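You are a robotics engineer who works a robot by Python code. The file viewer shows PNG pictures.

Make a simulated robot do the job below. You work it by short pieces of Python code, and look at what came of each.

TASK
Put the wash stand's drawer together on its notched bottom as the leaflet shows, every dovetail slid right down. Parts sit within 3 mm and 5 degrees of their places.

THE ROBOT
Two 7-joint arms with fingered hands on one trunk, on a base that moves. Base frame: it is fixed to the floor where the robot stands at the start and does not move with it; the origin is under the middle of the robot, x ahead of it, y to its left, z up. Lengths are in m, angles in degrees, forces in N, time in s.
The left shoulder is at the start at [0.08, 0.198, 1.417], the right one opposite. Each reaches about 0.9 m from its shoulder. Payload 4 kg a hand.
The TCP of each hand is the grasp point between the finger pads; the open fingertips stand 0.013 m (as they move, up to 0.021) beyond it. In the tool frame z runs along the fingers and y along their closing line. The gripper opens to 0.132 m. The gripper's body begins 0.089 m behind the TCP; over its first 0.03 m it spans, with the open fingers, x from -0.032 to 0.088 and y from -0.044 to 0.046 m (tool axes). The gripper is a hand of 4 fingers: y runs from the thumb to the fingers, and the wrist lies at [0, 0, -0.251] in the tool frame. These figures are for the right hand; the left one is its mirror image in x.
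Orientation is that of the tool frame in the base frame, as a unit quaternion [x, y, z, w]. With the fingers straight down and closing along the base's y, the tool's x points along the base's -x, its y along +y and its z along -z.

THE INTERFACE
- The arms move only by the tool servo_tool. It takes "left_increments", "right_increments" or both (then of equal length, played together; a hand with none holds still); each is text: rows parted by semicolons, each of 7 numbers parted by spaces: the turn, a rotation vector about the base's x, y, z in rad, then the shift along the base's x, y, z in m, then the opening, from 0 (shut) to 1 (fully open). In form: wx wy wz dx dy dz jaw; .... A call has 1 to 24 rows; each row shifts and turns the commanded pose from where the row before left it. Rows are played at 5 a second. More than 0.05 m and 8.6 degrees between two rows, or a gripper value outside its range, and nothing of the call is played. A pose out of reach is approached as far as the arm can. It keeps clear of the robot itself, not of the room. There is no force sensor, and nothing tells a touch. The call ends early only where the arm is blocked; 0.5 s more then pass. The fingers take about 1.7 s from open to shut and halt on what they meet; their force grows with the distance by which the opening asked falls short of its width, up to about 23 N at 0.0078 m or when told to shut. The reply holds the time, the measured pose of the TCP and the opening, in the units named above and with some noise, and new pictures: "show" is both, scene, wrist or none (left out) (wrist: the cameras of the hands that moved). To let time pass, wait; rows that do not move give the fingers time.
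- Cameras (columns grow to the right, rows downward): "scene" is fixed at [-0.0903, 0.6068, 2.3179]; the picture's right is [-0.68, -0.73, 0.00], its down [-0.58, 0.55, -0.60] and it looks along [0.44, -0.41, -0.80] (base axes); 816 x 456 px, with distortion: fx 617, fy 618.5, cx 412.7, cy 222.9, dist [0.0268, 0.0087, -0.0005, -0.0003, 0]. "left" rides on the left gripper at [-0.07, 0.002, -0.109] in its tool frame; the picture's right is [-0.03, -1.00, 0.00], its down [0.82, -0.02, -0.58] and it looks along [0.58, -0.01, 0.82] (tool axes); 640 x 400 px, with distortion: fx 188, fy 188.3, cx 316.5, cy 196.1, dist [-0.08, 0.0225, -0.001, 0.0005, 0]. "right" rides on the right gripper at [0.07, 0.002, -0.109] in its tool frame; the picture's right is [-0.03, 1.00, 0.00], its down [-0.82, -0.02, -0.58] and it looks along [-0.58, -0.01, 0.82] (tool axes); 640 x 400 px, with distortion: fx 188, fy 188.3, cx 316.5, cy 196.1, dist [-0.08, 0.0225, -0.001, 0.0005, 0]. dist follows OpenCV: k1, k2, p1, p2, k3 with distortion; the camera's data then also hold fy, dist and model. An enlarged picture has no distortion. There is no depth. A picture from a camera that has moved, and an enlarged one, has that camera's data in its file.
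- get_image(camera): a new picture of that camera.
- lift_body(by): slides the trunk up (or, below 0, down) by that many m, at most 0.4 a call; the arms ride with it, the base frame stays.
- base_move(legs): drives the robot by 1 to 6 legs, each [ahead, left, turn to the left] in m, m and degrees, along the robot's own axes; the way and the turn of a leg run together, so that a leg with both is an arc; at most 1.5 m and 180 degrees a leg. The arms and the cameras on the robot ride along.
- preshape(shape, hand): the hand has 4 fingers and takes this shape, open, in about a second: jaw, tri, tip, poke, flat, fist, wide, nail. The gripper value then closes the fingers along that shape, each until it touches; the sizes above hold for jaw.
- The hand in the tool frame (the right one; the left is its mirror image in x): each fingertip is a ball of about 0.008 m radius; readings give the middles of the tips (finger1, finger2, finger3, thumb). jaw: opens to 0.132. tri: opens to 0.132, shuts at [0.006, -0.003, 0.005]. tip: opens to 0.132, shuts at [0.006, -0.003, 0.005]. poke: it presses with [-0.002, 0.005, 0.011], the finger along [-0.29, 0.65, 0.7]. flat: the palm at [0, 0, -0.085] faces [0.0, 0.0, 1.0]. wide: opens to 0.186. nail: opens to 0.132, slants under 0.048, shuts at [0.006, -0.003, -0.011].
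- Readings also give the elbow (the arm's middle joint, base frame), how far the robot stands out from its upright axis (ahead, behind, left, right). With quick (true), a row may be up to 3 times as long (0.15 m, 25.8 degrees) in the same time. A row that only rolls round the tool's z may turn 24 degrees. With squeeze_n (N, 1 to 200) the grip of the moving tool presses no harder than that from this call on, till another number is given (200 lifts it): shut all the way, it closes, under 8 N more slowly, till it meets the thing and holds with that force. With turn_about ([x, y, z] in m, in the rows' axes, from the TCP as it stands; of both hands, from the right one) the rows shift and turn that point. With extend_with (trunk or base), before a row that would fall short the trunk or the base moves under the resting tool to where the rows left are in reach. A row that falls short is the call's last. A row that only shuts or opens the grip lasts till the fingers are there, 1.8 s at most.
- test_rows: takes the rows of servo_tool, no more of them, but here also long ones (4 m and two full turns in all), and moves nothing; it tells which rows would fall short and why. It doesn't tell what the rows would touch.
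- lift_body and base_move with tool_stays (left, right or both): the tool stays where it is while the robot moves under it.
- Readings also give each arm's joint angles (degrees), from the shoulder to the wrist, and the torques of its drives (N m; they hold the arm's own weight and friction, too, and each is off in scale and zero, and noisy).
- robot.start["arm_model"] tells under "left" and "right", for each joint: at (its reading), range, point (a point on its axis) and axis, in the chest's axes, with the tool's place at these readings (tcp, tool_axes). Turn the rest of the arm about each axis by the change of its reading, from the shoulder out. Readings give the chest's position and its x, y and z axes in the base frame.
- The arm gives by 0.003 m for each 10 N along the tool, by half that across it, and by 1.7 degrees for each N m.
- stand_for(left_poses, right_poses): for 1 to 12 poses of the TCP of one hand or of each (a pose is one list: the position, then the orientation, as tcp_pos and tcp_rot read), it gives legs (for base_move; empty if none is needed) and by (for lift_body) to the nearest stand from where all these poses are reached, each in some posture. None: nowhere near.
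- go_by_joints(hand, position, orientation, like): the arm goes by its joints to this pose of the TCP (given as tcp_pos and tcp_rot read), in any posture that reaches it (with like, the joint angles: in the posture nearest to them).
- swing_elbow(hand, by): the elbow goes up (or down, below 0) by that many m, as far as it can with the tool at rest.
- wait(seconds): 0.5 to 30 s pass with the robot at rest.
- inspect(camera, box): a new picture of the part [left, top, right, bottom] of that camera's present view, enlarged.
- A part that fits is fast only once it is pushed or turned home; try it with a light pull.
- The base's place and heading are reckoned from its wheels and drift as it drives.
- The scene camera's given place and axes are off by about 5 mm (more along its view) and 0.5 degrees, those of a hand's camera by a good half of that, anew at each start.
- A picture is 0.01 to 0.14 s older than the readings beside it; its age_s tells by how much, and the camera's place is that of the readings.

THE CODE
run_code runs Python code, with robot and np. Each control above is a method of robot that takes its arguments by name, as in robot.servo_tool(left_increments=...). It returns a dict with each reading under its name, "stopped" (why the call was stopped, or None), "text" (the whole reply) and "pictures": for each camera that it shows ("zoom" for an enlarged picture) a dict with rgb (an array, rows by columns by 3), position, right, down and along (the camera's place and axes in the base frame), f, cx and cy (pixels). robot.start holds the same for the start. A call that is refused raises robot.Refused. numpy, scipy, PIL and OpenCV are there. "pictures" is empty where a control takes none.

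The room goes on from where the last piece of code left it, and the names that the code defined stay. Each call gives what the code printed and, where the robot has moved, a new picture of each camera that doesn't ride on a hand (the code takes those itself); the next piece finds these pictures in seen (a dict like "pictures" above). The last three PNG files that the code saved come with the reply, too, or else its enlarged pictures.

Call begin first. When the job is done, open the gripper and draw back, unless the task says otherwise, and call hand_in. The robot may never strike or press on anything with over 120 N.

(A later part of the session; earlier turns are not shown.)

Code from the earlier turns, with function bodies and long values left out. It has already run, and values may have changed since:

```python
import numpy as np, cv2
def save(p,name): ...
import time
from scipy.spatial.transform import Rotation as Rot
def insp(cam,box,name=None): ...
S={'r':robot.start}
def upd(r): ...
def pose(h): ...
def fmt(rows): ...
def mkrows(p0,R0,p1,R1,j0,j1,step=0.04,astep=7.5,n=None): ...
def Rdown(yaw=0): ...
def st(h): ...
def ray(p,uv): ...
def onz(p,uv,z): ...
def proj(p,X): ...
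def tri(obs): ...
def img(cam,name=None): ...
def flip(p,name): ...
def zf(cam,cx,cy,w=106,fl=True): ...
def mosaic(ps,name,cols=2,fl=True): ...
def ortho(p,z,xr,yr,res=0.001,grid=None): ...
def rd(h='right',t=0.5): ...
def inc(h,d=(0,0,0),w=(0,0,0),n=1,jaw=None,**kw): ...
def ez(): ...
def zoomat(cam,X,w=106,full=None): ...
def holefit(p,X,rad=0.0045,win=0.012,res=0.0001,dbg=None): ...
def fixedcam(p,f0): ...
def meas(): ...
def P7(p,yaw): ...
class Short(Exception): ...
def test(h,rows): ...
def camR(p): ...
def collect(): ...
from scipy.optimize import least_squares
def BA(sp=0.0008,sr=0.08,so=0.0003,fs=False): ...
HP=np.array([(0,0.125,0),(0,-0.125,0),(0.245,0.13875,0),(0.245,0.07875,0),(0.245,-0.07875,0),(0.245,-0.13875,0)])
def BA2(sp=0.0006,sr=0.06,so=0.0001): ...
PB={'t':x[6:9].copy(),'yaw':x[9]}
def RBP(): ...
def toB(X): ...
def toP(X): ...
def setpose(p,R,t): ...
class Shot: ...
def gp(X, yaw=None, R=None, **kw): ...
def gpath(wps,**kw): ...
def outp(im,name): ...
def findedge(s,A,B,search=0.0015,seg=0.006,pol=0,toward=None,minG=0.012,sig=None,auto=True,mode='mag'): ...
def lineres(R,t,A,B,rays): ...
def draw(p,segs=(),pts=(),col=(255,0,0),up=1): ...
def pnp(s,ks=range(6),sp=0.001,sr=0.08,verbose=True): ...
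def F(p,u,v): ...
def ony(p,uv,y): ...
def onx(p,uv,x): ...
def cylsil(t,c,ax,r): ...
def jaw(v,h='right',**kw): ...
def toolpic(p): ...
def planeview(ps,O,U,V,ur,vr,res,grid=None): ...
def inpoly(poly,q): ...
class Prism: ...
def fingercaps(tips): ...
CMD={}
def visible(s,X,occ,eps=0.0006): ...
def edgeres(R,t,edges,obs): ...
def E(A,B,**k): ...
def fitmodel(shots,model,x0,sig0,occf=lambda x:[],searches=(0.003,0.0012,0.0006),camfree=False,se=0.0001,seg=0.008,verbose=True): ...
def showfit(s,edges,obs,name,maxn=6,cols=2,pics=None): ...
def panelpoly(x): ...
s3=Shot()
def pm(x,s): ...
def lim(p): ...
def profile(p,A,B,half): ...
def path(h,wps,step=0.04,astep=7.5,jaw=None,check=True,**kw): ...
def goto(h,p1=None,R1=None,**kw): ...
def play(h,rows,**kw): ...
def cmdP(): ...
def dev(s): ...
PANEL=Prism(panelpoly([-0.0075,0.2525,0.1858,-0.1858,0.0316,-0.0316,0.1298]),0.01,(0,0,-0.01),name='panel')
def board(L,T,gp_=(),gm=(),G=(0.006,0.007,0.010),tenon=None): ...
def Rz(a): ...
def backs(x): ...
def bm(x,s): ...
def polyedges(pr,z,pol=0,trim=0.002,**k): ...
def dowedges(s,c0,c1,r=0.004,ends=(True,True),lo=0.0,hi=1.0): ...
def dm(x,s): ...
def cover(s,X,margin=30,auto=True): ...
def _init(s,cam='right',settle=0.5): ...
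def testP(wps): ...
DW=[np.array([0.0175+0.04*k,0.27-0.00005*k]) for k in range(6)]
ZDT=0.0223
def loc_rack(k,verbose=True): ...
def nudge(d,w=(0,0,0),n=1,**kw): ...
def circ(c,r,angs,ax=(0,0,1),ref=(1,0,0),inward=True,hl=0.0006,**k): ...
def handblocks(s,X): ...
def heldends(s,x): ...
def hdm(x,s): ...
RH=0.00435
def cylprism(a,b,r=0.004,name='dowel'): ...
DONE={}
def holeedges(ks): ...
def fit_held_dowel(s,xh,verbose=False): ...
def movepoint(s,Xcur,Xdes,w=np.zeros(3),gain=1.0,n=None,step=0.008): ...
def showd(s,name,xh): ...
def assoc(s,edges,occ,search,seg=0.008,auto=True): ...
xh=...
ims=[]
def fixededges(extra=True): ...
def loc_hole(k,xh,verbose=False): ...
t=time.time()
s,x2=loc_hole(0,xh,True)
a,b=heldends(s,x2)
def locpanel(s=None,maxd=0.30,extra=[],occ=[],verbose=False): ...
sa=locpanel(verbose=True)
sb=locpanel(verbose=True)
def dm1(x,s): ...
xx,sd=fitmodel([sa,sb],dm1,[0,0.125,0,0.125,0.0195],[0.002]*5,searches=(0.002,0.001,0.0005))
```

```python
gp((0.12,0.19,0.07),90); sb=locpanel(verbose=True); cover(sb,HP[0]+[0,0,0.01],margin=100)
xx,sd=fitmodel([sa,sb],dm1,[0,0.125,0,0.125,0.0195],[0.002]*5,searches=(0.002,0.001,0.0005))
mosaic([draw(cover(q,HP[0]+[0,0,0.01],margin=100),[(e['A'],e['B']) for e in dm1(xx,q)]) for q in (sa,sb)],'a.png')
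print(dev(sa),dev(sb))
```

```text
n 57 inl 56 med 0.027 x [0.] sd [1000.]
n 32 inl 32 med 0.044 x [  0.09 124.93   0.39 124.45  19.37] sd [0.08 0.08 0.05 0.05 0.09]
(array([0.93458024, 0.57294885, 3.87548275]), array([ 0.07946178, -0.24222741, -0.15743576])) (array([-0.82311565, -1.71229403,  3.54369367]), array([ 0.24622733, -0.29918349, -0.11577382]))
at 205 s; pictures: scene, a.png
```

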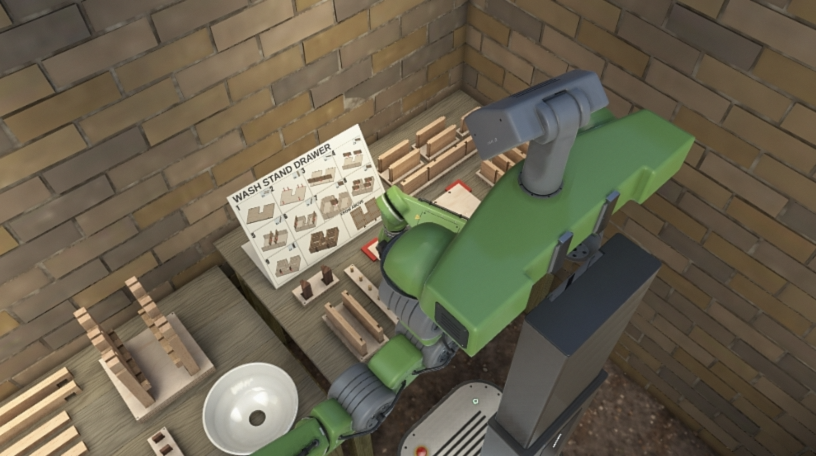

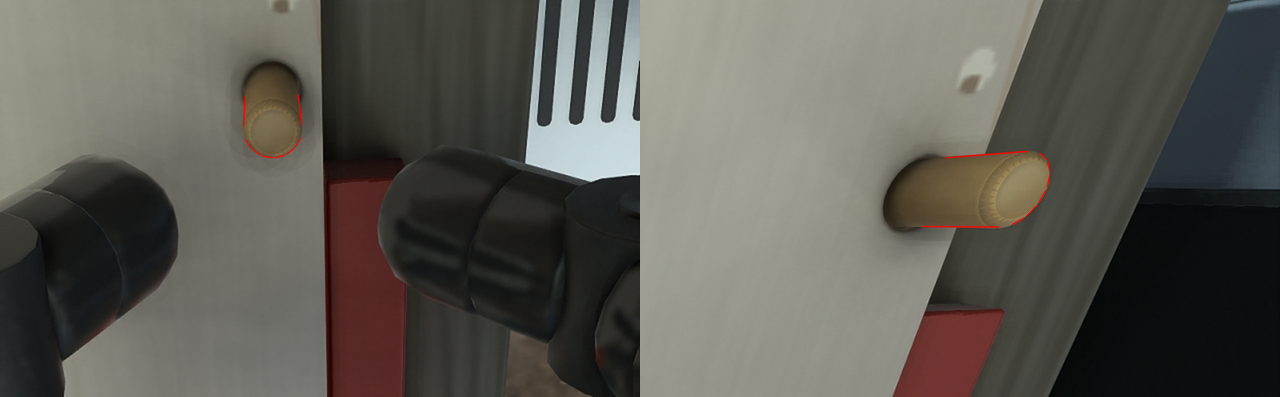

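```python
BIAS=np.array([0.0005,0.0,0.0035])
def learn(s,g=0.6):
    global BIAS
    BIAS=BIAS*(1-g)+g*dev(s)[0]/1000
def ga(wps,**kw): return gpath([(np.array(w[0])-BIAS,)+tuple(w[1:]) for w in wps],**kw)
def pick_dowel(k):
    tgt=np.array([DW[k][0]+0.0008,DW[k][1]+0.018,0.022])
    jaw(0.14,squeeze_n=10)
    c=cmdP()[0]
    ga([((c[0],c[1],0.075),90),((tgt[0],0.25,0.08),90),((tgt[0],tgt[1],0.08),90),((tgt[0],tgt[1],0.048),90)])
    s=loc_rack(k,False); learn(s,0.8); print('hover',dev(s)[0],len(s.ob)); assert len(s.ob)>=10
    ga([(tgt,90)],step=0.01)
    for i in range(6):
        s=loc_rack(k,False); e=s.tool()[0]-tgt; print('  grip err',e*1000,len(s.ob))
        if abs(e[0])<0.0009 and abs(e[1])<0.0005 and abs(e[2])<0.0012: break
        nudge(-e*0.65)
    else: raise Short('no alignment')
    pt,Rt=s.tool(); top=Rt.inv().apply(np.array([*DW[k],ZDT])-pt)
    jaw(0.0,squeeze_n=10); rd()
    nudge((0,0,0.045),n=6)
    s=Shot(); xh=fit_held_dowel(s,np.array([top[0],0.0015,top[2],top[0],0.001,top[2]+0.0273]),True)
    print('held',xh*1000,S['r']['right_fingertips']); assert len(s.hob)>15
    return s,xh
def put_dowel(j,xh):
    c=cmdP()[0]; H=HP[j]
    ga([((c[0],0.25,0.078),90),((H[0],H[1]+0.018,0.078),90),((H[0],H[1]+0.018,0.05),90)])
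    s,xh=loc_hole(j,xh); a,b=heldends(s,xh); learn(s); print('over',(b-H)*1000,(a-b)*1000,s.nh); assert s.nh>=7
    ax=(a-b)/np.linalg.norm(a-b); assert ax[2]>np.cos(np.radians(8))
    movepoint(s,b,H+[0,0,0.0045],np.cross(ax,[0,0,1]))
    for i in range(8):
        s,xh=loc_hole(j,xh); a,b=heldends(s,xh); e=b-H; print('  tip',e*1000,s.nh)
        if np.linalg.norm(e[:2])<0.0005 and e[2]<0.0055 and s.nh>=7: break
        movepoint(s,b,H+[0,0,0.004],gain=0.6)
    else: raise Short('no alignment')
    showd(s,'a.png',xh); top0=xh.copy()
    nudge((-e[0]*0.5,-e[1]*0.5,-(e[2]+0.003)))
    for i in range(6):
        s,x2=loc_hole(j,xh); slip=(top0[0]-x2[0])/0.47; x3=xh.copy(); x3[:3]=[top0[0],x2[1],top0[2]-slip]
        a,_=heldends(s,x3); e=a-H; print('  top',e*1000,'slip',round(slip*1000,2),'tool z',round(s.tool()[0][2]*1000,1),S['r']['right_joint torques'][1:4])
        if i==0 and slip>0.0025: showd(s,'b.png',xh); raise Short('did not enter')
        if slip>0.0018 and e[2]<0.0205: break
        if s.tool()[0][2]<0.0165: break
        nudge((-e[0]*0.5,-e[1]*0.5,-0.003),n=2)
    showd(s,'b.png',xh)
    nudge((0,0,0.0015)); jaw(0.16); nudge((0,0,0.05),n=4)
    DONE['dowel%d'%j]=cylprism(H+[0,0,0.021],H,name='dowel%d'%j)
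t=time.time()
s,xh=pick_dowel(1); save(s.z[0],'c.png')
put_dowel(1,xh); print(time.time()-t)
```

```text
hover [1.30598011 4.53509805 3.58717816] 47
  grip err [-0.28827672 -0.81278    -0.95062713] 32
  grip err [-0.29231701 -0.64986652 -0.46354009] 32
  grip err [-0.3334068  -0.6715342  -0.40867943] 32
  grip err [0.29974506 0.3611528  0.2816998 ] 32
n 26 inl 25 med 0.039 x [18.17  1.6  17.89  1.27] sd [0.05 0.04 0.04 0.05]
held [18.16861757  1.60231863 -0.12235599 17.88661694  1.27028842 27.17764401] [[0.0181, 0.01, 0.0062], [-0.018, 0.0046, 0.0038], [-0.0178, -0.0066, 0.0043], [0.0176, -0.0082, 0.0054]]
STOPPED stopped in row 11 (right hand): the arm was blocked (arm near the robot's body); the commanded pose is now the measured one ["stopped in row 11 (right hand): the arm was blocked (arm near the robot's body); the commanded pose is now the measured one"]
Traceback (most recent call last):
  File "code46", line 27, in put_dowel
    ga([((c[0],0.25,0.078),90),((H[0],H[1]+0.018,0.078),90),((H[0],H[1]+0.018,0.05),90)])
    ~~^^^^^^^^^^^^^^^^^^^^^^^^^^^^^^^^^^^^^^^^^^^^^^^^^^^^^^^^^^^^^^^^^^^^^^^^^^^^^^^^^^^
  File "code46", line 6, in ga
    def ga(wps,**kw): return gpath([(np.array(w[0])-BIAS,)+tuple(w[1:]) for w in wps],**kw)
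                             ~~~~~^^^^^^^^^^^^^^^^^^^^^^^^^^^^^^^^^^^^^^^^^^^^^^^^^^^^^^^^^
  File "code23", line 48, in gpath
    return path('right',[(toB(w[0]),(RBP()*(Rdown(w[1]) if np.isscalar(w[1]) else w[1])) if len(w)>1 else None) for w in wps],**kw)
  File "code30", line 19, in path
    if r['stopped'] or r['bad']: raise Short(str(r['stopped'])+str(r['bad']))
                                 ^^^^^^^^^^^^^^^^^^^^^^^^^^^^^^^^^^^^^^^^^^^^
Short: stopped in row 11 (right hand): the arm was blocked (arm near the robot's body); the commanded pose is now the measured one["stopped in row 11 (right hand): the arm was blocked (arm near the robot's body); the commanded pose is now the measured one"]
at 219 s; pictures: scene, c.png
```

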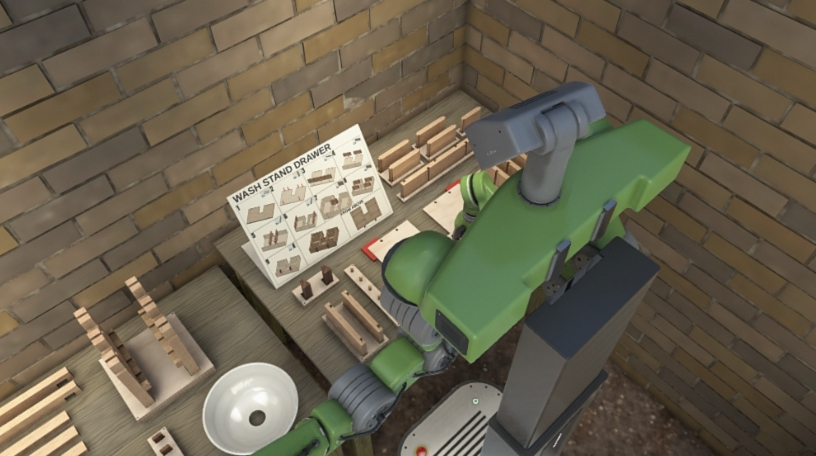

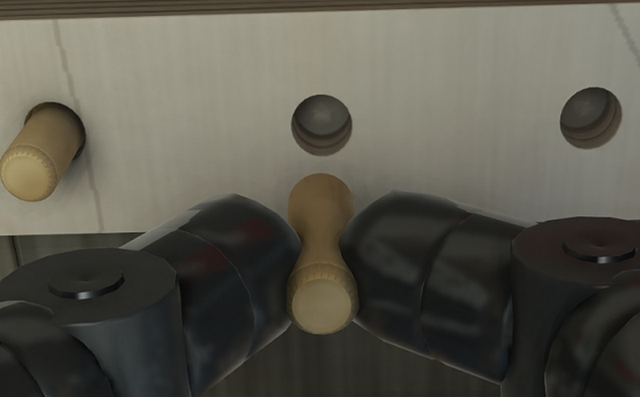

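```python
print(S['r']['text']); print(cmdP()[0])
s=Shot(); save(s.full,'a.png'); print(fit_held_dowel(s,xh,True))
```

```text
t: 219.3
left_tcp_pos: [0.2837, 0.6795, 1.0822]
left_tcp_rot: [0.768, 0.641, 0.002, 0.0]
left_width: 0.1315
left_shape: jaw
left_fingertips: [[-0.0178, 0.0737, 0.0052], [0.0177, 0.0744, 0.0051], [0.0178, -0.0744, 0.0051], [-0.0181, -0.0744, 0.0053]]
left_joint angles: [90.5, -7.4, 84.3, 40.0, 111.0, 158.6, 10.2]
left_joint torques: [-0.06, 13.26, 15.59, 7.81, 0.07, -0.02, 0.18]
left_elbow: [0.283, 0.3879, 1.2268]
right_tcp_pos: [0.517, -0.1634, 0.9117]
right_tcp_rot: [-0.7, 0.714, 0.004, 0.005]
right_width: 0.0003
right_shape: jaw
right_fingertips: [[0.0184, 0.01, 0.0057], [-0.018, 0.0046, 0.0038], [-0.0178, -0.0066, 0.0043], [0.0176, -0.0082, 0.0054]]
right_joint angles: [2.2, -44.6, 48.5, 101.9, 131.1, 134.1, -50.7]
right_joint torques: [-1.25, 2.48, 8.35, 6.04, 0.0, 0.02, -0.02]
right_elbow: [0.2138, -0.1553, 1.1131]
right joints allow a turn about the tool's z of: [230.0, -130.0]
trunk travel left (down, up): [-0.808, 0.032]
robot x, y, heading: [0.2048, 0.0431, -0.2]
stands out: [0.374, 0.275, 0.695, 0.298]
chest position: [0.2043, 0.0426, 1.3978]
chest axes: [[1.0, -0.0039, -0.0005], [0.0039, 1.0, -0.0012], [0.0005, 0.0012, 1.0]]
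stopped in row 11 (right hand): the arm was blocked (arm near the robot's body); the commanded pose is now the measured one
[0.01783306 0.00905948 0.07924422]
n 24 inl 21 med 0.028 x [18.44  1.51 18.01  1.21] sd [0.05 0.05 0.04 0.05]
[ 0.01843764  0.00151002 -0.00012236  0.01800799  0.00120696  0.02717764]
at 220 s; pictures: scene, a.png
```

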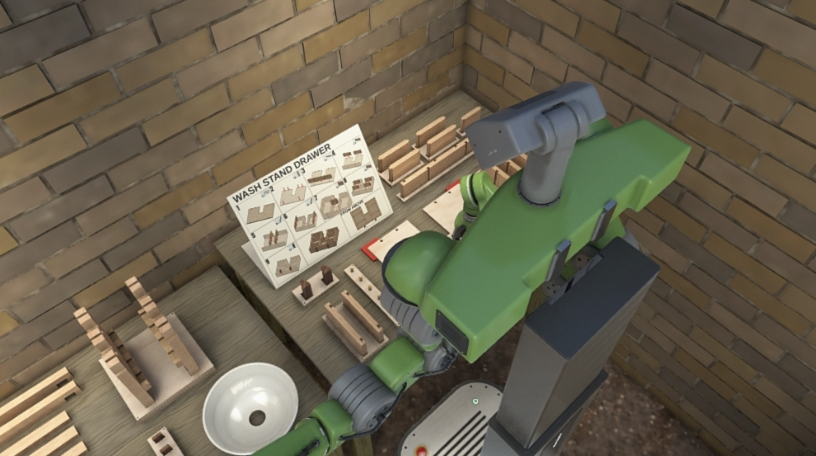

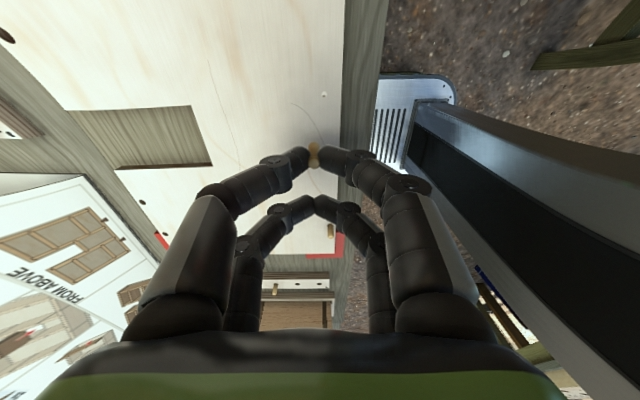

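```python
def fitmodel(shots,model,x0,sig0,occf=lambda x:[],searches=(0.003,0.0012,0.0006),camfree=False,se=0.0001,seg=0.008,verbose=True,csig=None):
    x0=np.array(x0,float); x=x0.copy(); sig0=np.array(sig0,float); n=len(x); y=np.zeros(6*len(shots) if camfree else 0)
    base=[(s.R.copy(),s.t.copy()) for s in shots]
    csig=np.r_[[np.radians(0.06)]*3,[0.0008]*3] if csig is None else np.array(csig)
    def cp(k,y):
        if not camfree: return base[k]
        d=y[6*k:6*k+6]; return Rot.from_rotvec(d[:3]).as_matrix()@base[k][0],base[k][1]+d[3:]
    for sr in searches:
        OB=[assoc(s,model(x,s),occf(x),sr,seg) for s in shots]
        cache={}
        def mdl(xx,k):
            key=(xx.tobytes(),k)
            if key not in cache: cache[key]=model(xx,shots[k])
            return cache[key]
        def er(z): return [edgeres(*cp(k,z[n:]),mdl(z[:n],k),o) for k,o in enumerate(OB)]
        def res(z):
            r=np.concatenate(er(z))/se; c=max(1.5,sr/se/6); r=np.sign(r)*c*np.sqrt(np.log1p((r/c)**2))
            return np.r_[r,(z[:n]-x0)/sig0,(z[n:].reshape(-1,6)/csig).ravel()]
        sol=least_squares(res,np.r_[x,y],x_scale=1e-3,max_nfev=30,ftol=1e-5); x,y=sol.x[:n],sol.x[n:]
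        if camfree:
            for k,s in enumerate(shots): s.set(*cp(k,y))
    r=np.concatenate(er(sol.x)); sd=np.sqrt(np.diag(np.linalg.inv(sol.jac.T@sol.jac)))
    if verbose and len(r): print('n',len(r),'inl',int((np.abs(r)<0.0002).sum()),'med',round(np.median(np.abs(r))*1000,3),'x',(x*1000).round(2),'sd',(sd*1000).round(2))
    fitmodel.OB=OB; fitmodel.res=er(sol.x); fitmodel.sd=sd
    return x,sd[:n]
def worldedges(s,maxd=0.33):
    free=[j for j in range(6) if 'dowel%d'%j not in DONE and np.linalg.norm(HP[j]-s.t)<maxd+0.05]
    return holeedges(free)+polyedges(PANEL,0.01,pol=1,seg=0.012,maxd=maxd)
def reloc(occ=[],edges=None,s=None):
    global BIAS
    s=s or Shot(); m=edges or worldedges(s)
    fitmodel([s],lambda x,s:m,[0],[1],occf=lambda x:list(DONE.values())+occ,searches=(0.007,0.003,0.001,0.0005),camfree=True,csig=[0.001,0.001,0.01,0.005,0.005,0.0008])
    s.m=m; s.ob=fitmodel.OB[0]
    dyaw=Rot.from_matrix(s.R@s.R0.T).as_rotvec()[2]
    cb=toB(s.t0); old=PB['t'].copy()
    PB['yaw']-=dyaw; tt=cb-RBP().apply(s.t); PB['t'][:2]=tt[:2]
    print('reloc: shift',((s.t-s.t0)*1000).round(1),'yaw',round(np.degrees(dyaw),2),'PB',PB['t'].round(4),round(np.degrees(PB['yaw']),2))
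    BIAS=dev(s)[0]/1000
    return s
def bmove(dx,dy,turn=0,stay='right'):
    global BIAS
    kw={'tool_stays':stay} if stay else {}
    r=upd(robot.base_move(legs=[[dx,dy,turn]],**kw))
    print('base',r['robot x, y, heading'],r['stopped'],r['chest position']); rd()
    CMD['right']=pose('right'); CMD['left']=pose('left'); BIAS=np.zeros(3)
    return r
bmove(-0.08,0); st('right')
s=reloc(); showfit(s,s.m,s.ob,'a.png',4); print(dev(s))
```

```text
base [0.1231, 0.0394, -0.2] None [0.1254, 0.0416, 1.3979]
right t=222.8 [ 0.5157 -0.1608  0.911 ] rv [ 0.51 -0.63 89.03] w 0.0003 q [1.4, -29.0, 49.3, 86.9, 129.4, 136.5, -51.6]
n 85 inl 79 med 0.027 x [0.] sd [1000.      0.33    0.34    0.24    0.08    0.09    0.08]
reloc: shift [ 0.3 -0.4  1.2] yaw -0.06 PB [ 0.4986 -0.1717  0.8325] -1.06
(array([1.59847052, 1.5016425 , 0.56196498]), array([ 0.02492622, -0.02633294, -0.09876796]))
at 223 s; pictures: scene, a.png
```

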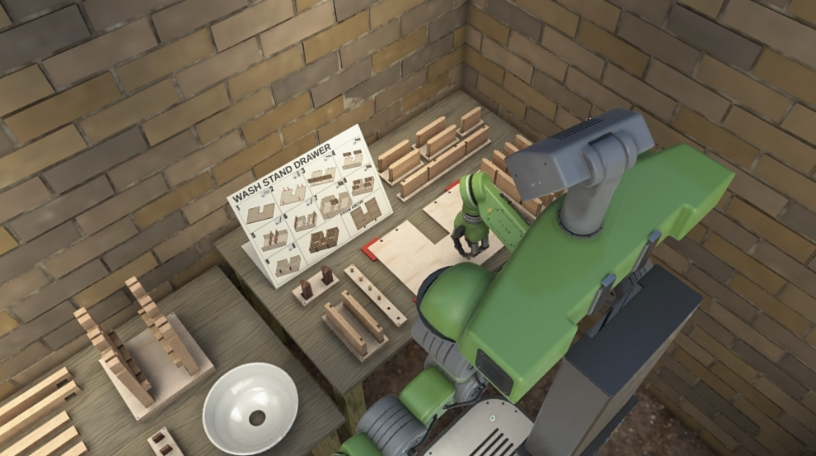

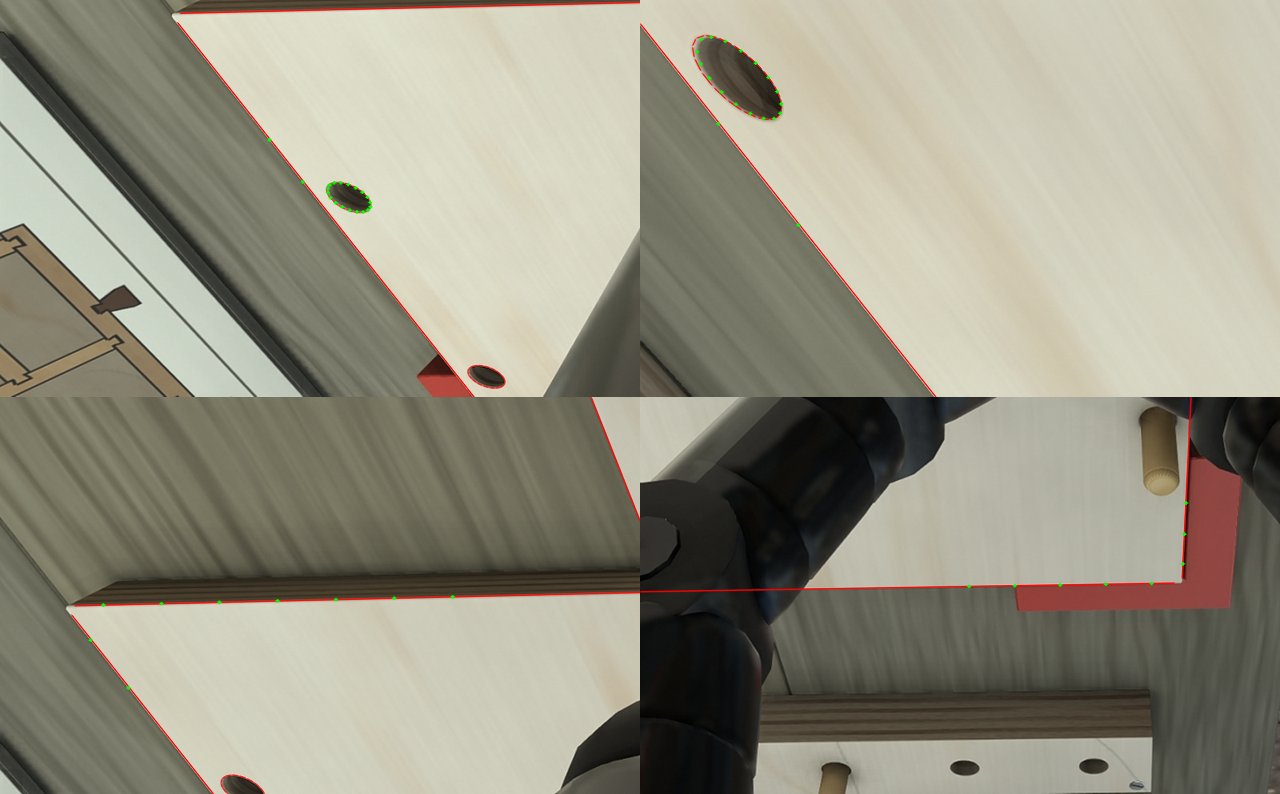

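```python
def pm2(x,s): return holeedges([j for j in range(6) if np.linalg.norm(HP[j]-s.t)<0.38 and (s is s3 or j>0)])+polyedges(Prism(panelpoly([x[0],x[1],x[2],-x[2],x[3],-x[3],x[4]]),0.01,(0,0,-0.01),name='panel'),0.01,pol=1,seg=0.012)
xp,sd=fitmodel([s,s3],pm2,[-0.0075,0.253,0.1858,0.0316,0.1298],[0.002]*5,searches=(0.001,0.0005),camfree=True)
PANEL=Prism(panelpoly([xp[0],xp[1],xp[2],-xp[2],xp[3],-xp[3],xp[4]]),0.01,(0,0,-0.01),name='panel')
def put_dowel(j,xh,via=True):
    c=cmdP()[0]; H=HP[j]
    ga(([((c[0],0.25,0.078),90)] if via else [])+[((H[0],H[1]+0.018,0.078),90),((H[0],H[1]+0.018,0.05),90)])
    s,xh=loc_hole(j,xh); a,b=heldends(s,xh); learn(s); print('over',(b-H)*1000,(a-b)*1000,s.nh); assert s.nh>=7
    ax=(a-b)/np.linalg.norm(a-b); assert ax[2]>np.cos(np.radians(8))
    movepoint(s,b,H+[0,0,0.0045],np.cross(ax,[0,0,1]))
    for i in range(8):
        s,xh=loc_hole(j,xh); a,b=heldends(s,xh); e=b-H; print('  tip',e*1000,s.nh)
        if np.linalg.norm(e[:2])<0.0005 and e[2]<0.0055 and s.nh>=7: break
        movepoint(s,b,H+[0,0,0.004],gain=0.6)
    else: raise Short('no alignment')
    showd(s,'a.png',xh); top0=xh.copy()
    nudge((-e[0]*0.5,-e[1]*0.5,-(e[2]+0.003)))
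    for i in range(6):
        s,x2=loc_hole(j,xh); slip=(top0[0]-x2[0])/0.47; x3=xh.copy(); x3[:3]=[top0[0],x2[1],top0[2]-slip]
        a,_=heldends(s,x3); e=a-H; print('  top',e*1000,'slip',round(slip*1000,2),'tool z',round(s.tool()[0][2]*1000,1),S['r']['right_joint torques'][1:4])
        if i==0 and slip>0.0025: showd(s,'b.png',xh); raise Short('did not enter')
        if slip>0.0018 and e[2]<0.0205: break
        if s.tool()[0][2]<0.0165: break
        nudge((-e[0]*0.5,-e[1]*0.5,-0.003),n=2)
    showd(s,'b.png',xh)
    nudge((0,0,0.0015)); jaw(0.16); nudge((0,0,0.05),n=4)
    DONE['dowel%d'%j]=cylprism(H+[0,0,0.021],H,name='dowel%d'%j)
t=time.time()
put_dowel(1,xh,via=False); print(time.time()-t)
s=Shot(); save(s.zoom(HP[1]+[0,0,0.01]),'c.png')
```

```text
n 161 inl 160 med 0.014 x [ -7.48 252.83 185.86  31.58 129.91] sd [0.08 0.06 0.15 0.02 0.09 0.31 0.6  0.24 0.14 0.09 0.15 0.31 0.59 0.15 0.17 0.11 0.21]
over [-2.87997283  1.543331   23.78071549] [-0.38799027 -0.27213089 27.29818318] 9
  tip [ 1.86149325 -0.97760827  4.32260431] 7
  tip [ 0.41250648 -1.02445466  3.1783359 ] 8
  tip [ 0.95327907 -0.22990585  4.27578854] 9
  tip [ 0.10857975 -0.89842451  4.04237304] 9
  tip [ 0.66128925 -0.09052505  2.97789703] 9
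  tip [-0.1977617   0.6323079   3.86548935] 9
  tip [-0.30204435 -0.69176438  3.70003995] 9
  tip [0.51578354 0.05661011 3.75584067] 9
Traceback (most recent call last):
  File "code49", line 29, in <module>
    put_dowel(1,xh,via=False); print(time.time()-t)
    ~~~~~~~~~^^^^^^^^^^^^^^^^
  File "code49", line 15, in put_dowel
    else: raise Short('no alignment')
          ^^^^^^^^^^^^^^^^^^^^^^^^^^^
Short: no alignment
at 234 s; pictures: scene, 976_zoom.png, 977_zoom.png, 978_zoom.png
```

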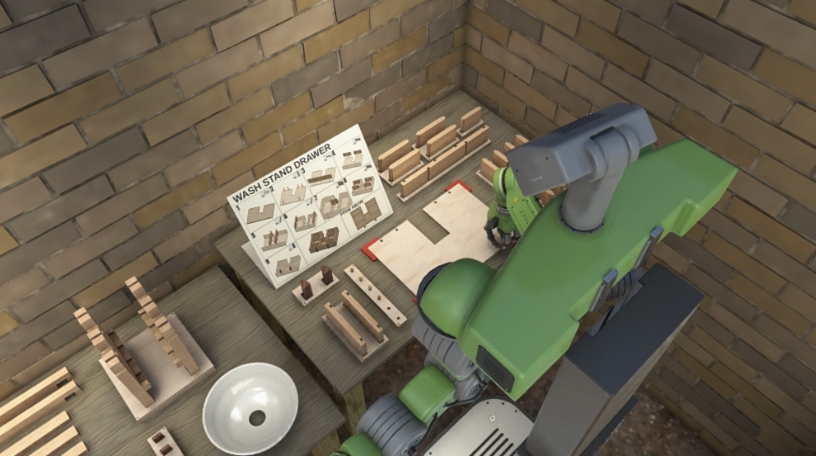

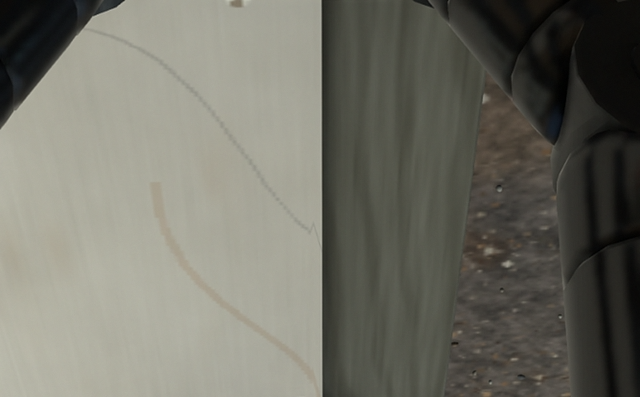

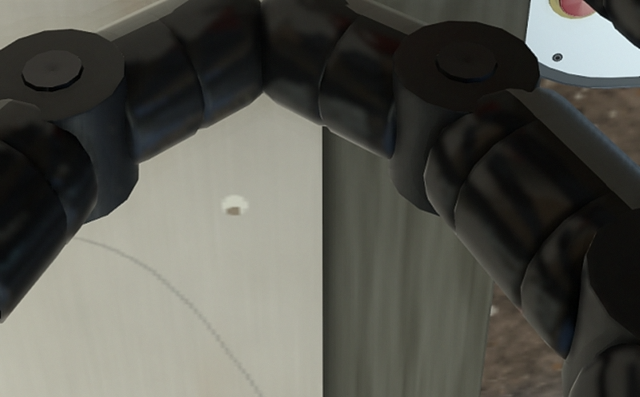

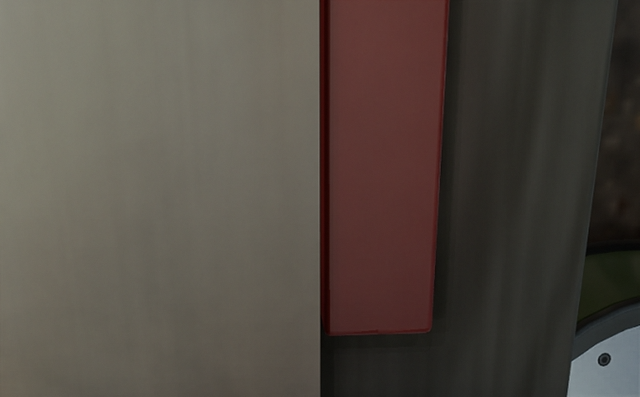

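```python
def ins_dowel(j,xh):
    H=HP[j]
    for i in range(8):
        s,xh=loc_hole(j,xh); a,b=heldends(s,xh); e=b-H; print('  tip',e*1000,s.nh)
        if np.linalg.norm(e[:2])<0.0009 and e[2]<0.0055 and s.nh>=7 and i>0: break
        movepoint(s,b,H+[0,0,0.004],gain=0.7 if np.linalg.norm(e[:2])>0.0015 else 0.45)
    else: raise Short('no alignment')
    showd(s,'a.png',xh); top0=xh.copy()
    nudge((-e[0]*0.35,-e[1]*0.35,-(e[2]+0.003)))
    for i in range(6):
        s,x2=loc_hole(j,xh); slip=(top0[0]-x2[0])/0.47; x3=xh.copy(); x3[:3]=[top0[0],x2[1],top0[2]-slip]
        a,_=heldends(s,x3); e=a-H; print('  top',e*1000,'slip',round(slip*1000,2),'tool z',round(s.tool()[0][2]*1000,1),S['r']['right_joint torques'][1:4])
        if i==0 and slip>0.0025: showd(s,'b.png',xh); raise Short('did not enter')
        if slip>0.0018 and e[2]<0.0205: break
        if s.tool()[0][2]<0.0165: break
        nudge((-e[0]*0.4,-e[1]*0.4,-0.003),n=2)
    showd(s,'b.png',xh)
    nudge((0,0,0.0015)); jaw(0.16); nudge((0,0,0.05),n=4)
    DONE['dowel%d'%j]=cylprism(H+[0,0,0.021],H,name='dowel%d'%j)
    s=Shot(); save(s.zoom(H+[0,0,0.01]),'c.png')
def put_dowel(j,xh,via=True):
    c=cmdP()[0]; H=HP[j]
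    ga(([((c[0],0.25,0.078),90)] if via else [])+[((H[0],H[1]+0.018,0.078),90),((H[0],H[1]+0.018,0.05),90)])
    s,xh=loc_hole(j,xh); a,b=heldends(s,xh); learn(s); print('over',(b-H)*1000,(a-b)*1000,s.nh); assert s.nh>=7
    ax=(a-b)/np.linalg.norm(a-b); assert ax[2]>np.cos(np.radians(8))
    movepoint(s,b,H+[0,0,0.0045],np.cross(ax,[0,0,1]))
    ins_dowel(j,xh)
ins_dowel(1,xh)
```

```text
tip [-0.11762537  0.7891606   3.64463049] 9
  tip [0.51770199 0.16850578 4.61140502] 9
  top [-1.91179572 -0.93947327 26.46821278] slip 0.5 tool z 25.6 [5.05, 8.79, 5.52]
  top [-1.17443635 -0.60281442 25.99219216] slip 1.71 tool z 23.8 [4.88, 8.29, 4.94]
  top [ 1.00352057 -0.39718566 21.32955373] slip -1.26 tool z 22.1 [3.72, 6.95, 4.13]
  top [ 0.21994753  0.10784703 17.40849886] slip -1.38 tool z 18.3 [3.75, 6.79, 4.02]
  top [ 0.92832553 -0.24094032 17.74044963] slip 1.17 tool z 16.1 [3.59, 6.58, 3.82]
at 246 s; pictures: scene, a.png, b.png, c.png
```

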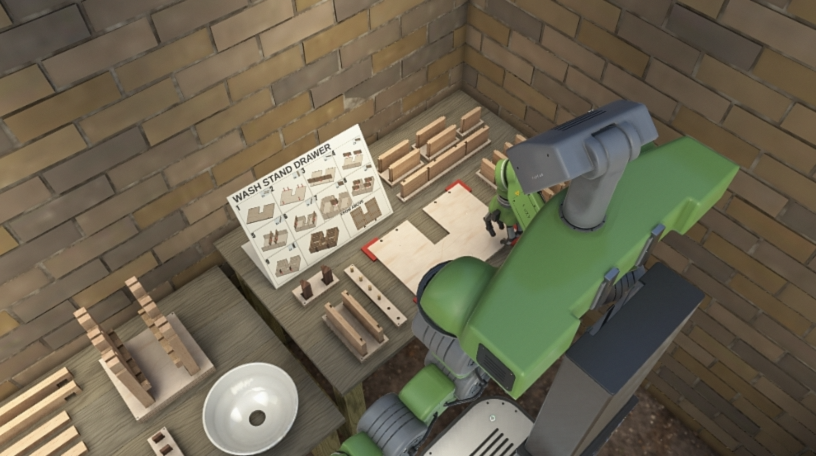

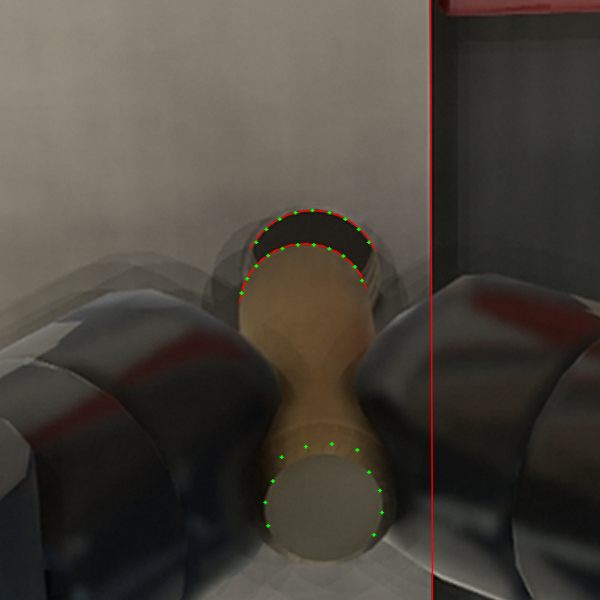

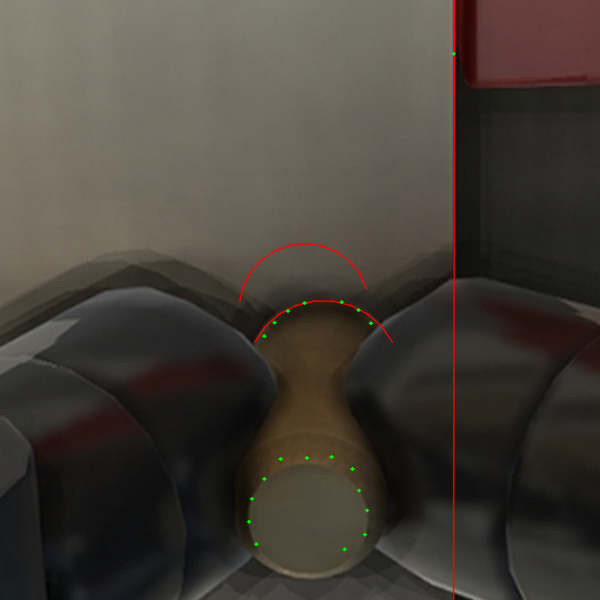

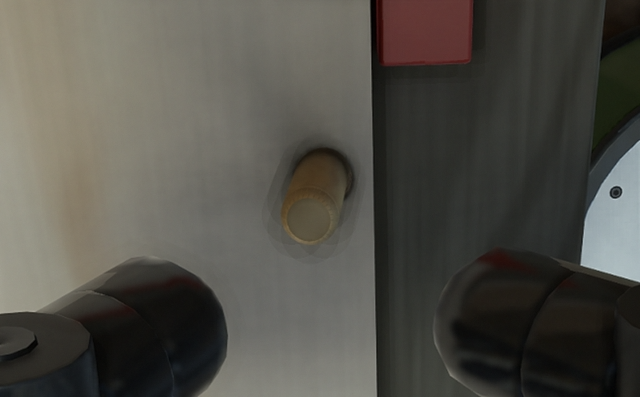

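```python
def measdowel(j,shots,name=None):
    H=HP[j]
    def dm1(x,s): return dowedges(s,(x[0],x[1],0.002),x[2:5],0.00393,ends=(False,True),lo=0.1)
    xx,sd=fitmodel(shots,dm1,[H[0],H[1],H[0],H[1],0.0195],[0.001,0.001,0.002,0.002,0.003],searches=(0.002,0.001,0.0005),verbose=False)
    print('dowel',j,'foot',((xx[:2]-H[:2])*1000).round(2),'top',((xx[2:5]-H)*1000).round(2),'tilt',np.degrees(np.arctan(np.linalg.norm(xx[2:4]-xx[:2])/0.0175)).round(1),'sd',(sd*1000).round(2))
    if name: mosaic([draw(cover(q,H+[0,0,0.01],margin=60),[(e['A'],e['B']) for e in dm1(xx,q)]) for q in shots if cover(q,H+[0,0,0.01],margin=60) is not None],name)
    return xx
sa=locpanel(verbose=True); cover(sa,HP[1]+[0,0,0.01],margin=100); learn(sa)
ga([((0.12,-0.06,0.07),90)]); sb=locpanel(verbose=True); cover(sb,HP[1]+[0,0,0.01],margin=100); learn(sb)
measdowel(1,[sa,sb],'a.png')
```

```text
n 77 inl 77 med 0.04 x [0.] sd [1000.      0.75    0.95    0.19    0.16    0.14    0.24]
n 62 inl 62 med 0.049 x [0.] sd [1000.      0.64    0.56    0.46    0.15    0.15    0.04]
dowel 1 foot [ 0.39 -0.07] top [ 1.78  0.08 18.26] tilt 4.6 sd [0.09 0.08 0.05 0.05 0.09]
at 249 s; pictures: scene, a.png
```

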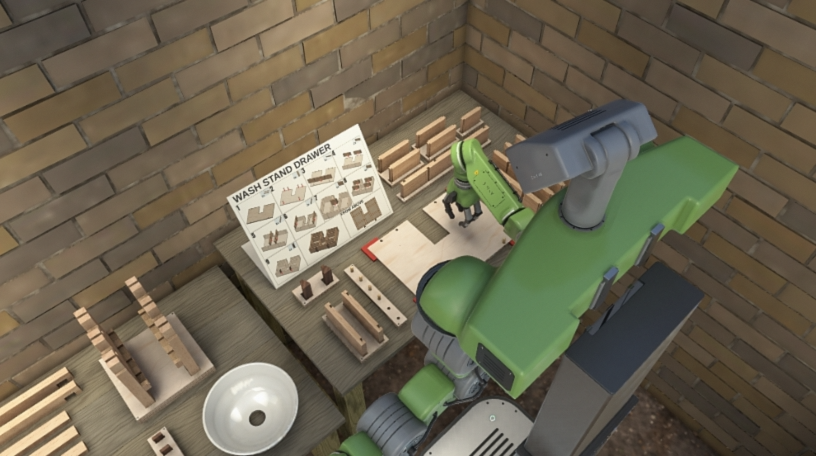

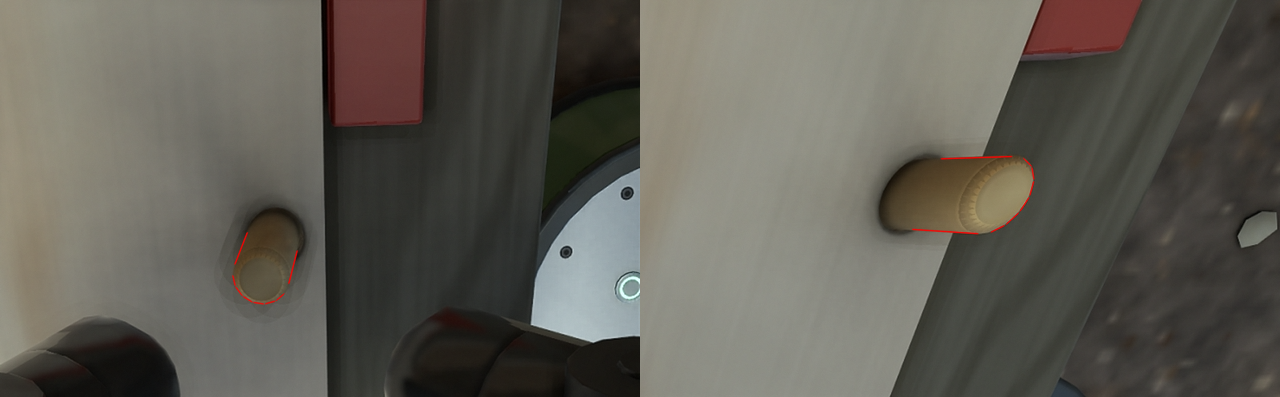

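```python
def topfit(s,X0,z=None):
    s.nohand=True
    def m(x,s): return circ((x[0],x[1],X0[2]+0.0013),0.0031,range(0,360,24),pol=1,minG=0.008)+circ((x[0],x[1],X0[2]),0.00395,range(-60,61,20),ref=np.array(X0)-s.t,pol=1,mode='chroma',minG=0.008)
    cover(s,X0,margin=110)
    x,sd=fitmodel([s],m,X0[:2],[0.002]*2,searches=(0.002,0.0008,0.0004),verbose=False); s.nohand=False
    s.hm=m(x,s); s.hob=fitmodel.OB[0]
    return np.array([x[0],x[1],X0[2]])
def lochole2(j):
    s=Shot(); H=HP[j]
    m=circ(H,RH,range(-56,57,14),ref=s.t-H,pol=1,inward=False,minG=0.02,force=True)+worldedges(s,0.30)
    cover(s,H+[0,0,0.01],margin=110)
    fitmodel([s],lambda x,s:m,[0],[1],occf=lambda x:list(DONE.values()),searches=(0.003,0.001,0.0005),camfree=True,verbose=False)
    s.m=m; s.ob=fitmodel.OB[0]; return s
def showtop(s,name=None):
    p=s.z[0]; im=draw(p,[(e['A'],e['B']) for e in s.hm+s.m[:9]],[],up=2)[200:600,440:840]
    if name: outp(im,name)
    return im
H=HP[1]; tgt=H+[0.0025,0.018,0.0195]
ga([((tgt[0],tgt[1],0.07),90),((tgt[0],tgt[1],0.045),90)]); s=lochole2(1); learn(s); print(dev(s)[0],(topfit(s,H+[0.0015,0,0.0183])-H)*1000)
ga([(tgt,90)],step=0.01)
for i in range(5):
    s=lochole2(1); e=s.tool()[0]-tgt; print('grip err',e*1000)
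    if abs(e[0])<0.001 and abs(e[1])<0.0006 and abs(e[2])<0.0012: break
    nudge(-e*0.6)
ims=[]; top=topfit(s,H+[0.0015,0,0.0183]); ims.append(showtop(s)); print((top-H)*1000)
jaw(0.0,squeeze_n=8)
for i in range(5):
    s=lochole2(1); top=topfit(s,top); e=top-H; print('top',e*1000,s.tool()[0]*1000); ims.append(showtop(s))
    if np.linalg.norm(e[:2])<0.0005: break
    nudge((-e[0]*0.7,-e[1]*0.7,0))
jaw(0.16); s=lochole2(1); top=topfit(s,top); print('released',(top-H)*1000); ims.append(showtop(s))
mosaic(ims,'a.png',cols=4)
```

```text
[ 1.31600863  1.22290684 -0.45930504] [ 1.63889181  0.16627937 18.3       ]
grip err [ 0.28277122 -0.88443065  0.05119954]
grip err [-0.37653223 -0.45936443  0.56588023]
[ 1.90404694  0.69070362 18.3       ]
top [ 1.61517072  0.22158701 18.3       ] [   1.67444173 -107.79026932   18.93070485]
top [ 0.88226353  0.53356204 18.3       ] [   0.89103603 -107.35241759   18.74752682]
top [ 0.42282959  0.47464563 18.3       ] [   0.38866429 -107.61392431   18.78236736]
top [ 0.53830438  0.97062929 18.3       ] [   0.39799836 -107.51120847   19.63087867]
top [ 0.50644758  1.01216486 18.3       ] [   0.41038366 -107.51881403   19.67134532]
released [ 0.19910267  0.97140818 18.3       ]
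at 261 s; pictures: scene, a.png
```

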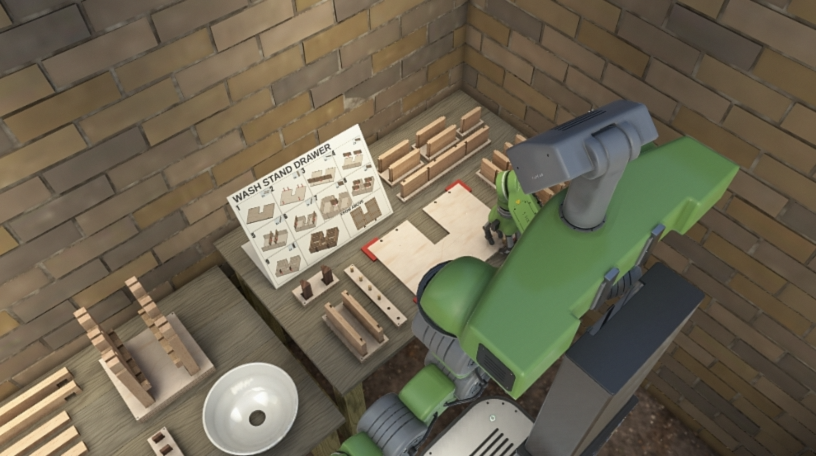

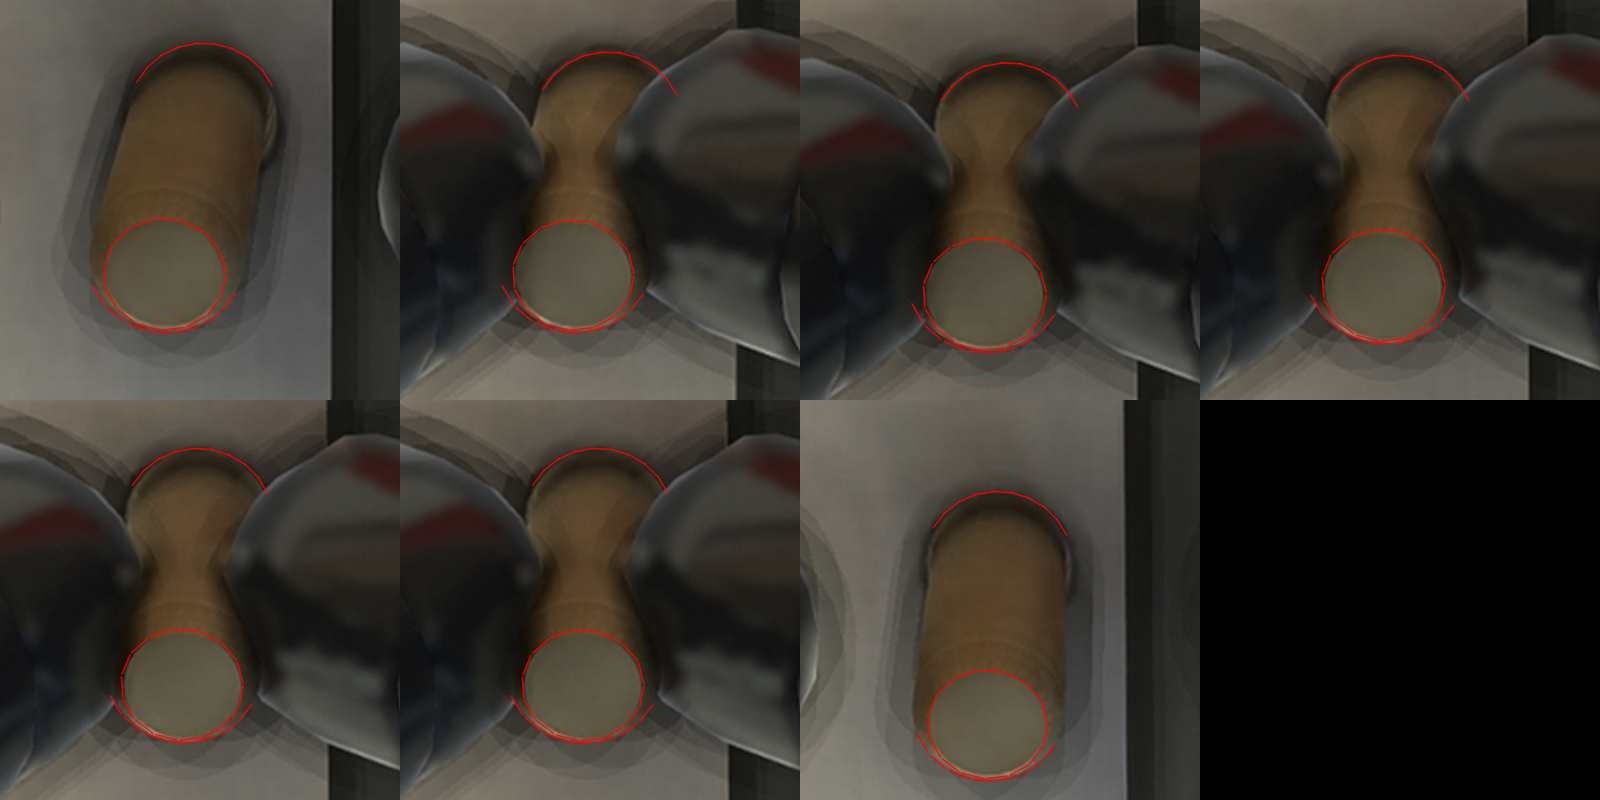

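```python
def checkdowel(j,name='a.png'):
    H=HP[j]
    sa=locpanel(); cover(sa,H+[0,0,0.01],margin=100); learn(sa)
    ga([((0.12,H[1]+0.065,0.07),90)]); sb=locpanel(); cover(sb,H+[0,0,0.01],margin=100); learn(sb)
    return measdowel(j,[sa,sb],name)
nudge((0,0,0.05),n=4); checkdowel(1)
```

```text
dowel 1 foot [-0.01  0.07] top [ 0.14  0.19 18.73] tilt 0.6 sd [0.08 0.08 0.05 0.05 0.09]
at 265 s; pictures: scene, a.png
```

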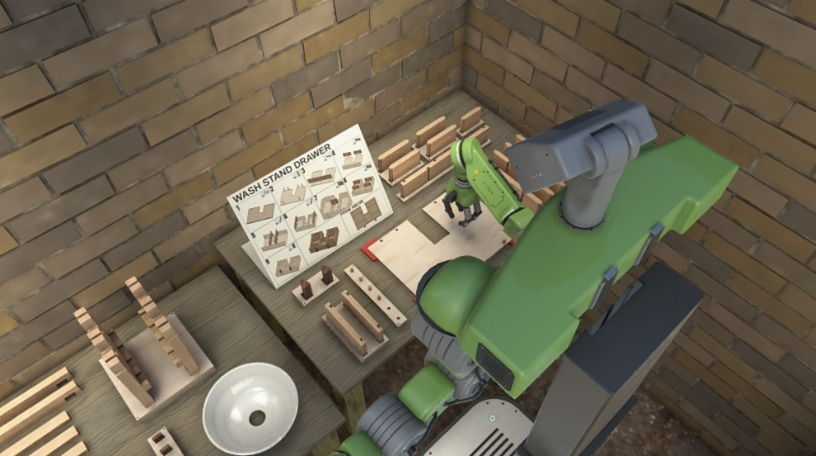

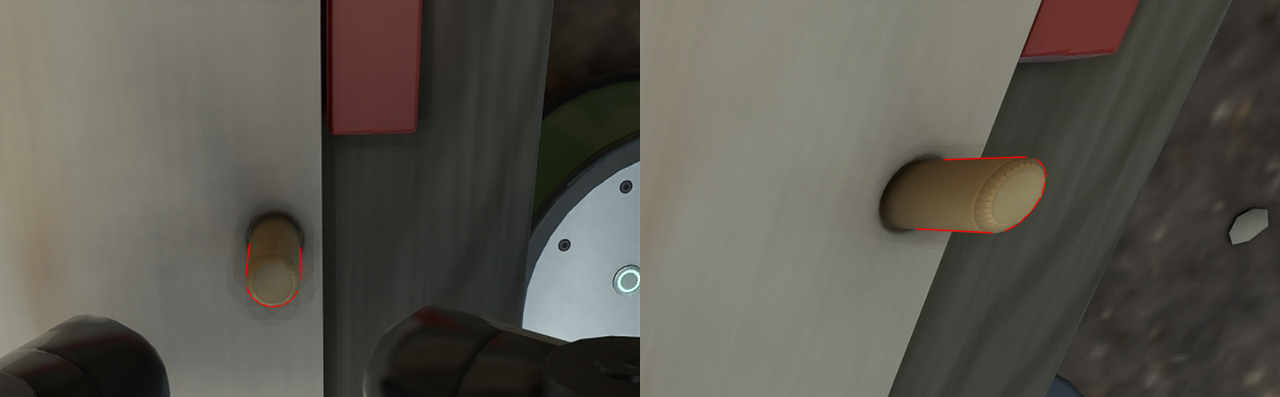

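```python
def lochole2(j):
    s=Shot(); H=HP[j]
    m=worldedges(s,0.30)
    cover(s,H+[0,0,0.01],margin=110)
    fitmodel([s],lambda x,s:m,[0],[1],occf=lambda x:list(DONE.values()),searches=(0.003,0.001,0.0005),camfree=True,verbose=False)
    s.m=m; s.ob=fitmodel.OB[0]; s.sd=fitmodel.sd[-3:]; return s
def showtop(s,name=None):
    p=s.z[0]; im=draw(p,[(e['A'],e['B']) for e in s.hm],[],up=1)[100:300,220:420]
    if name: outp(im,name)
    return im
def centre_release(j,ims):
    H=HP[j]; top=H+[0,0,0.0185]
    for i in range(5):
        s=lochole2(j); top=topfit(s,top); e=top-H-[0,0.0004,0]; print('   top',e*1000,'tool',s.tool()[0]*1000,s.sd*1000); ims.append(showtop(s))
        if np.linalg.norm(e[:2])<0.0006: break
        nudge((-e[0]*0.7,-e[1]*0.7,0))
    jaw(0.16); nudge((0,0,0.05),n=4)
def regrip(j,top0):
    H=HP[j]; tgt=np.array([top0[0]+0.0012,top0[1]+0.018,0.020])
    ga([((tgt[0],tgt[1],0.07),90),((tgt[0],tgt[1],0.045),90)]); s=lochole2(j); learn(s)
    ga([(tgt,90)],step=0.01)
    for i in range(5):
        s=lochole2(j); e=s.tool()[0]-tgt; print('grip err',e*1000)
        if abs(e[0])<0.001 and abs(e[1])<0.0006 and abs(e[2])<0.0012: break
        nudge(-e*0.6)
    jaw(0.0,squeeze_n=10)
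ims=[]
regrip(0,(0.0004,0.1245)); nudge((0,0,-0.0055),n=3); print(S['r']['right_joint torques']); nudge((0,0,0.002))
centre_release(0,ims); mosaic(ims,'b.png',cols=5); checkdowel(0)
```

```text
grip err [ 0.82502121  0.31001144 -1.03006984]
[-0.84, 5.88, 8.52, 5.08, -0.23, -0.12, -0.13]
   top [ 0.5904867  -0.74440494 18.5       ] tool [  2.51497169 142.47723848  17.85587343] [0.12247125 0.25047518 0.22633974]
   top [ 0.55645505 -0.8245873  18.5       ] tool [  2.34989535 142.52868347  17.96638805] [0.12214607 0.25039357 0.22647338]
   top [ 0.29224895  0.36172917 18.5       ] tool [  2.14434272 143.75342274  18.02141752] [0.12255668 0.22871223 0.22284021]
dowel 0 foot [0.12 0.27] top [ 0.34  0.58 19.44] tilt 1.2 sd [0.08 0.07 0.05 0.05 0.09]
at 278 s; pictures: scene, b.png, a.png
```

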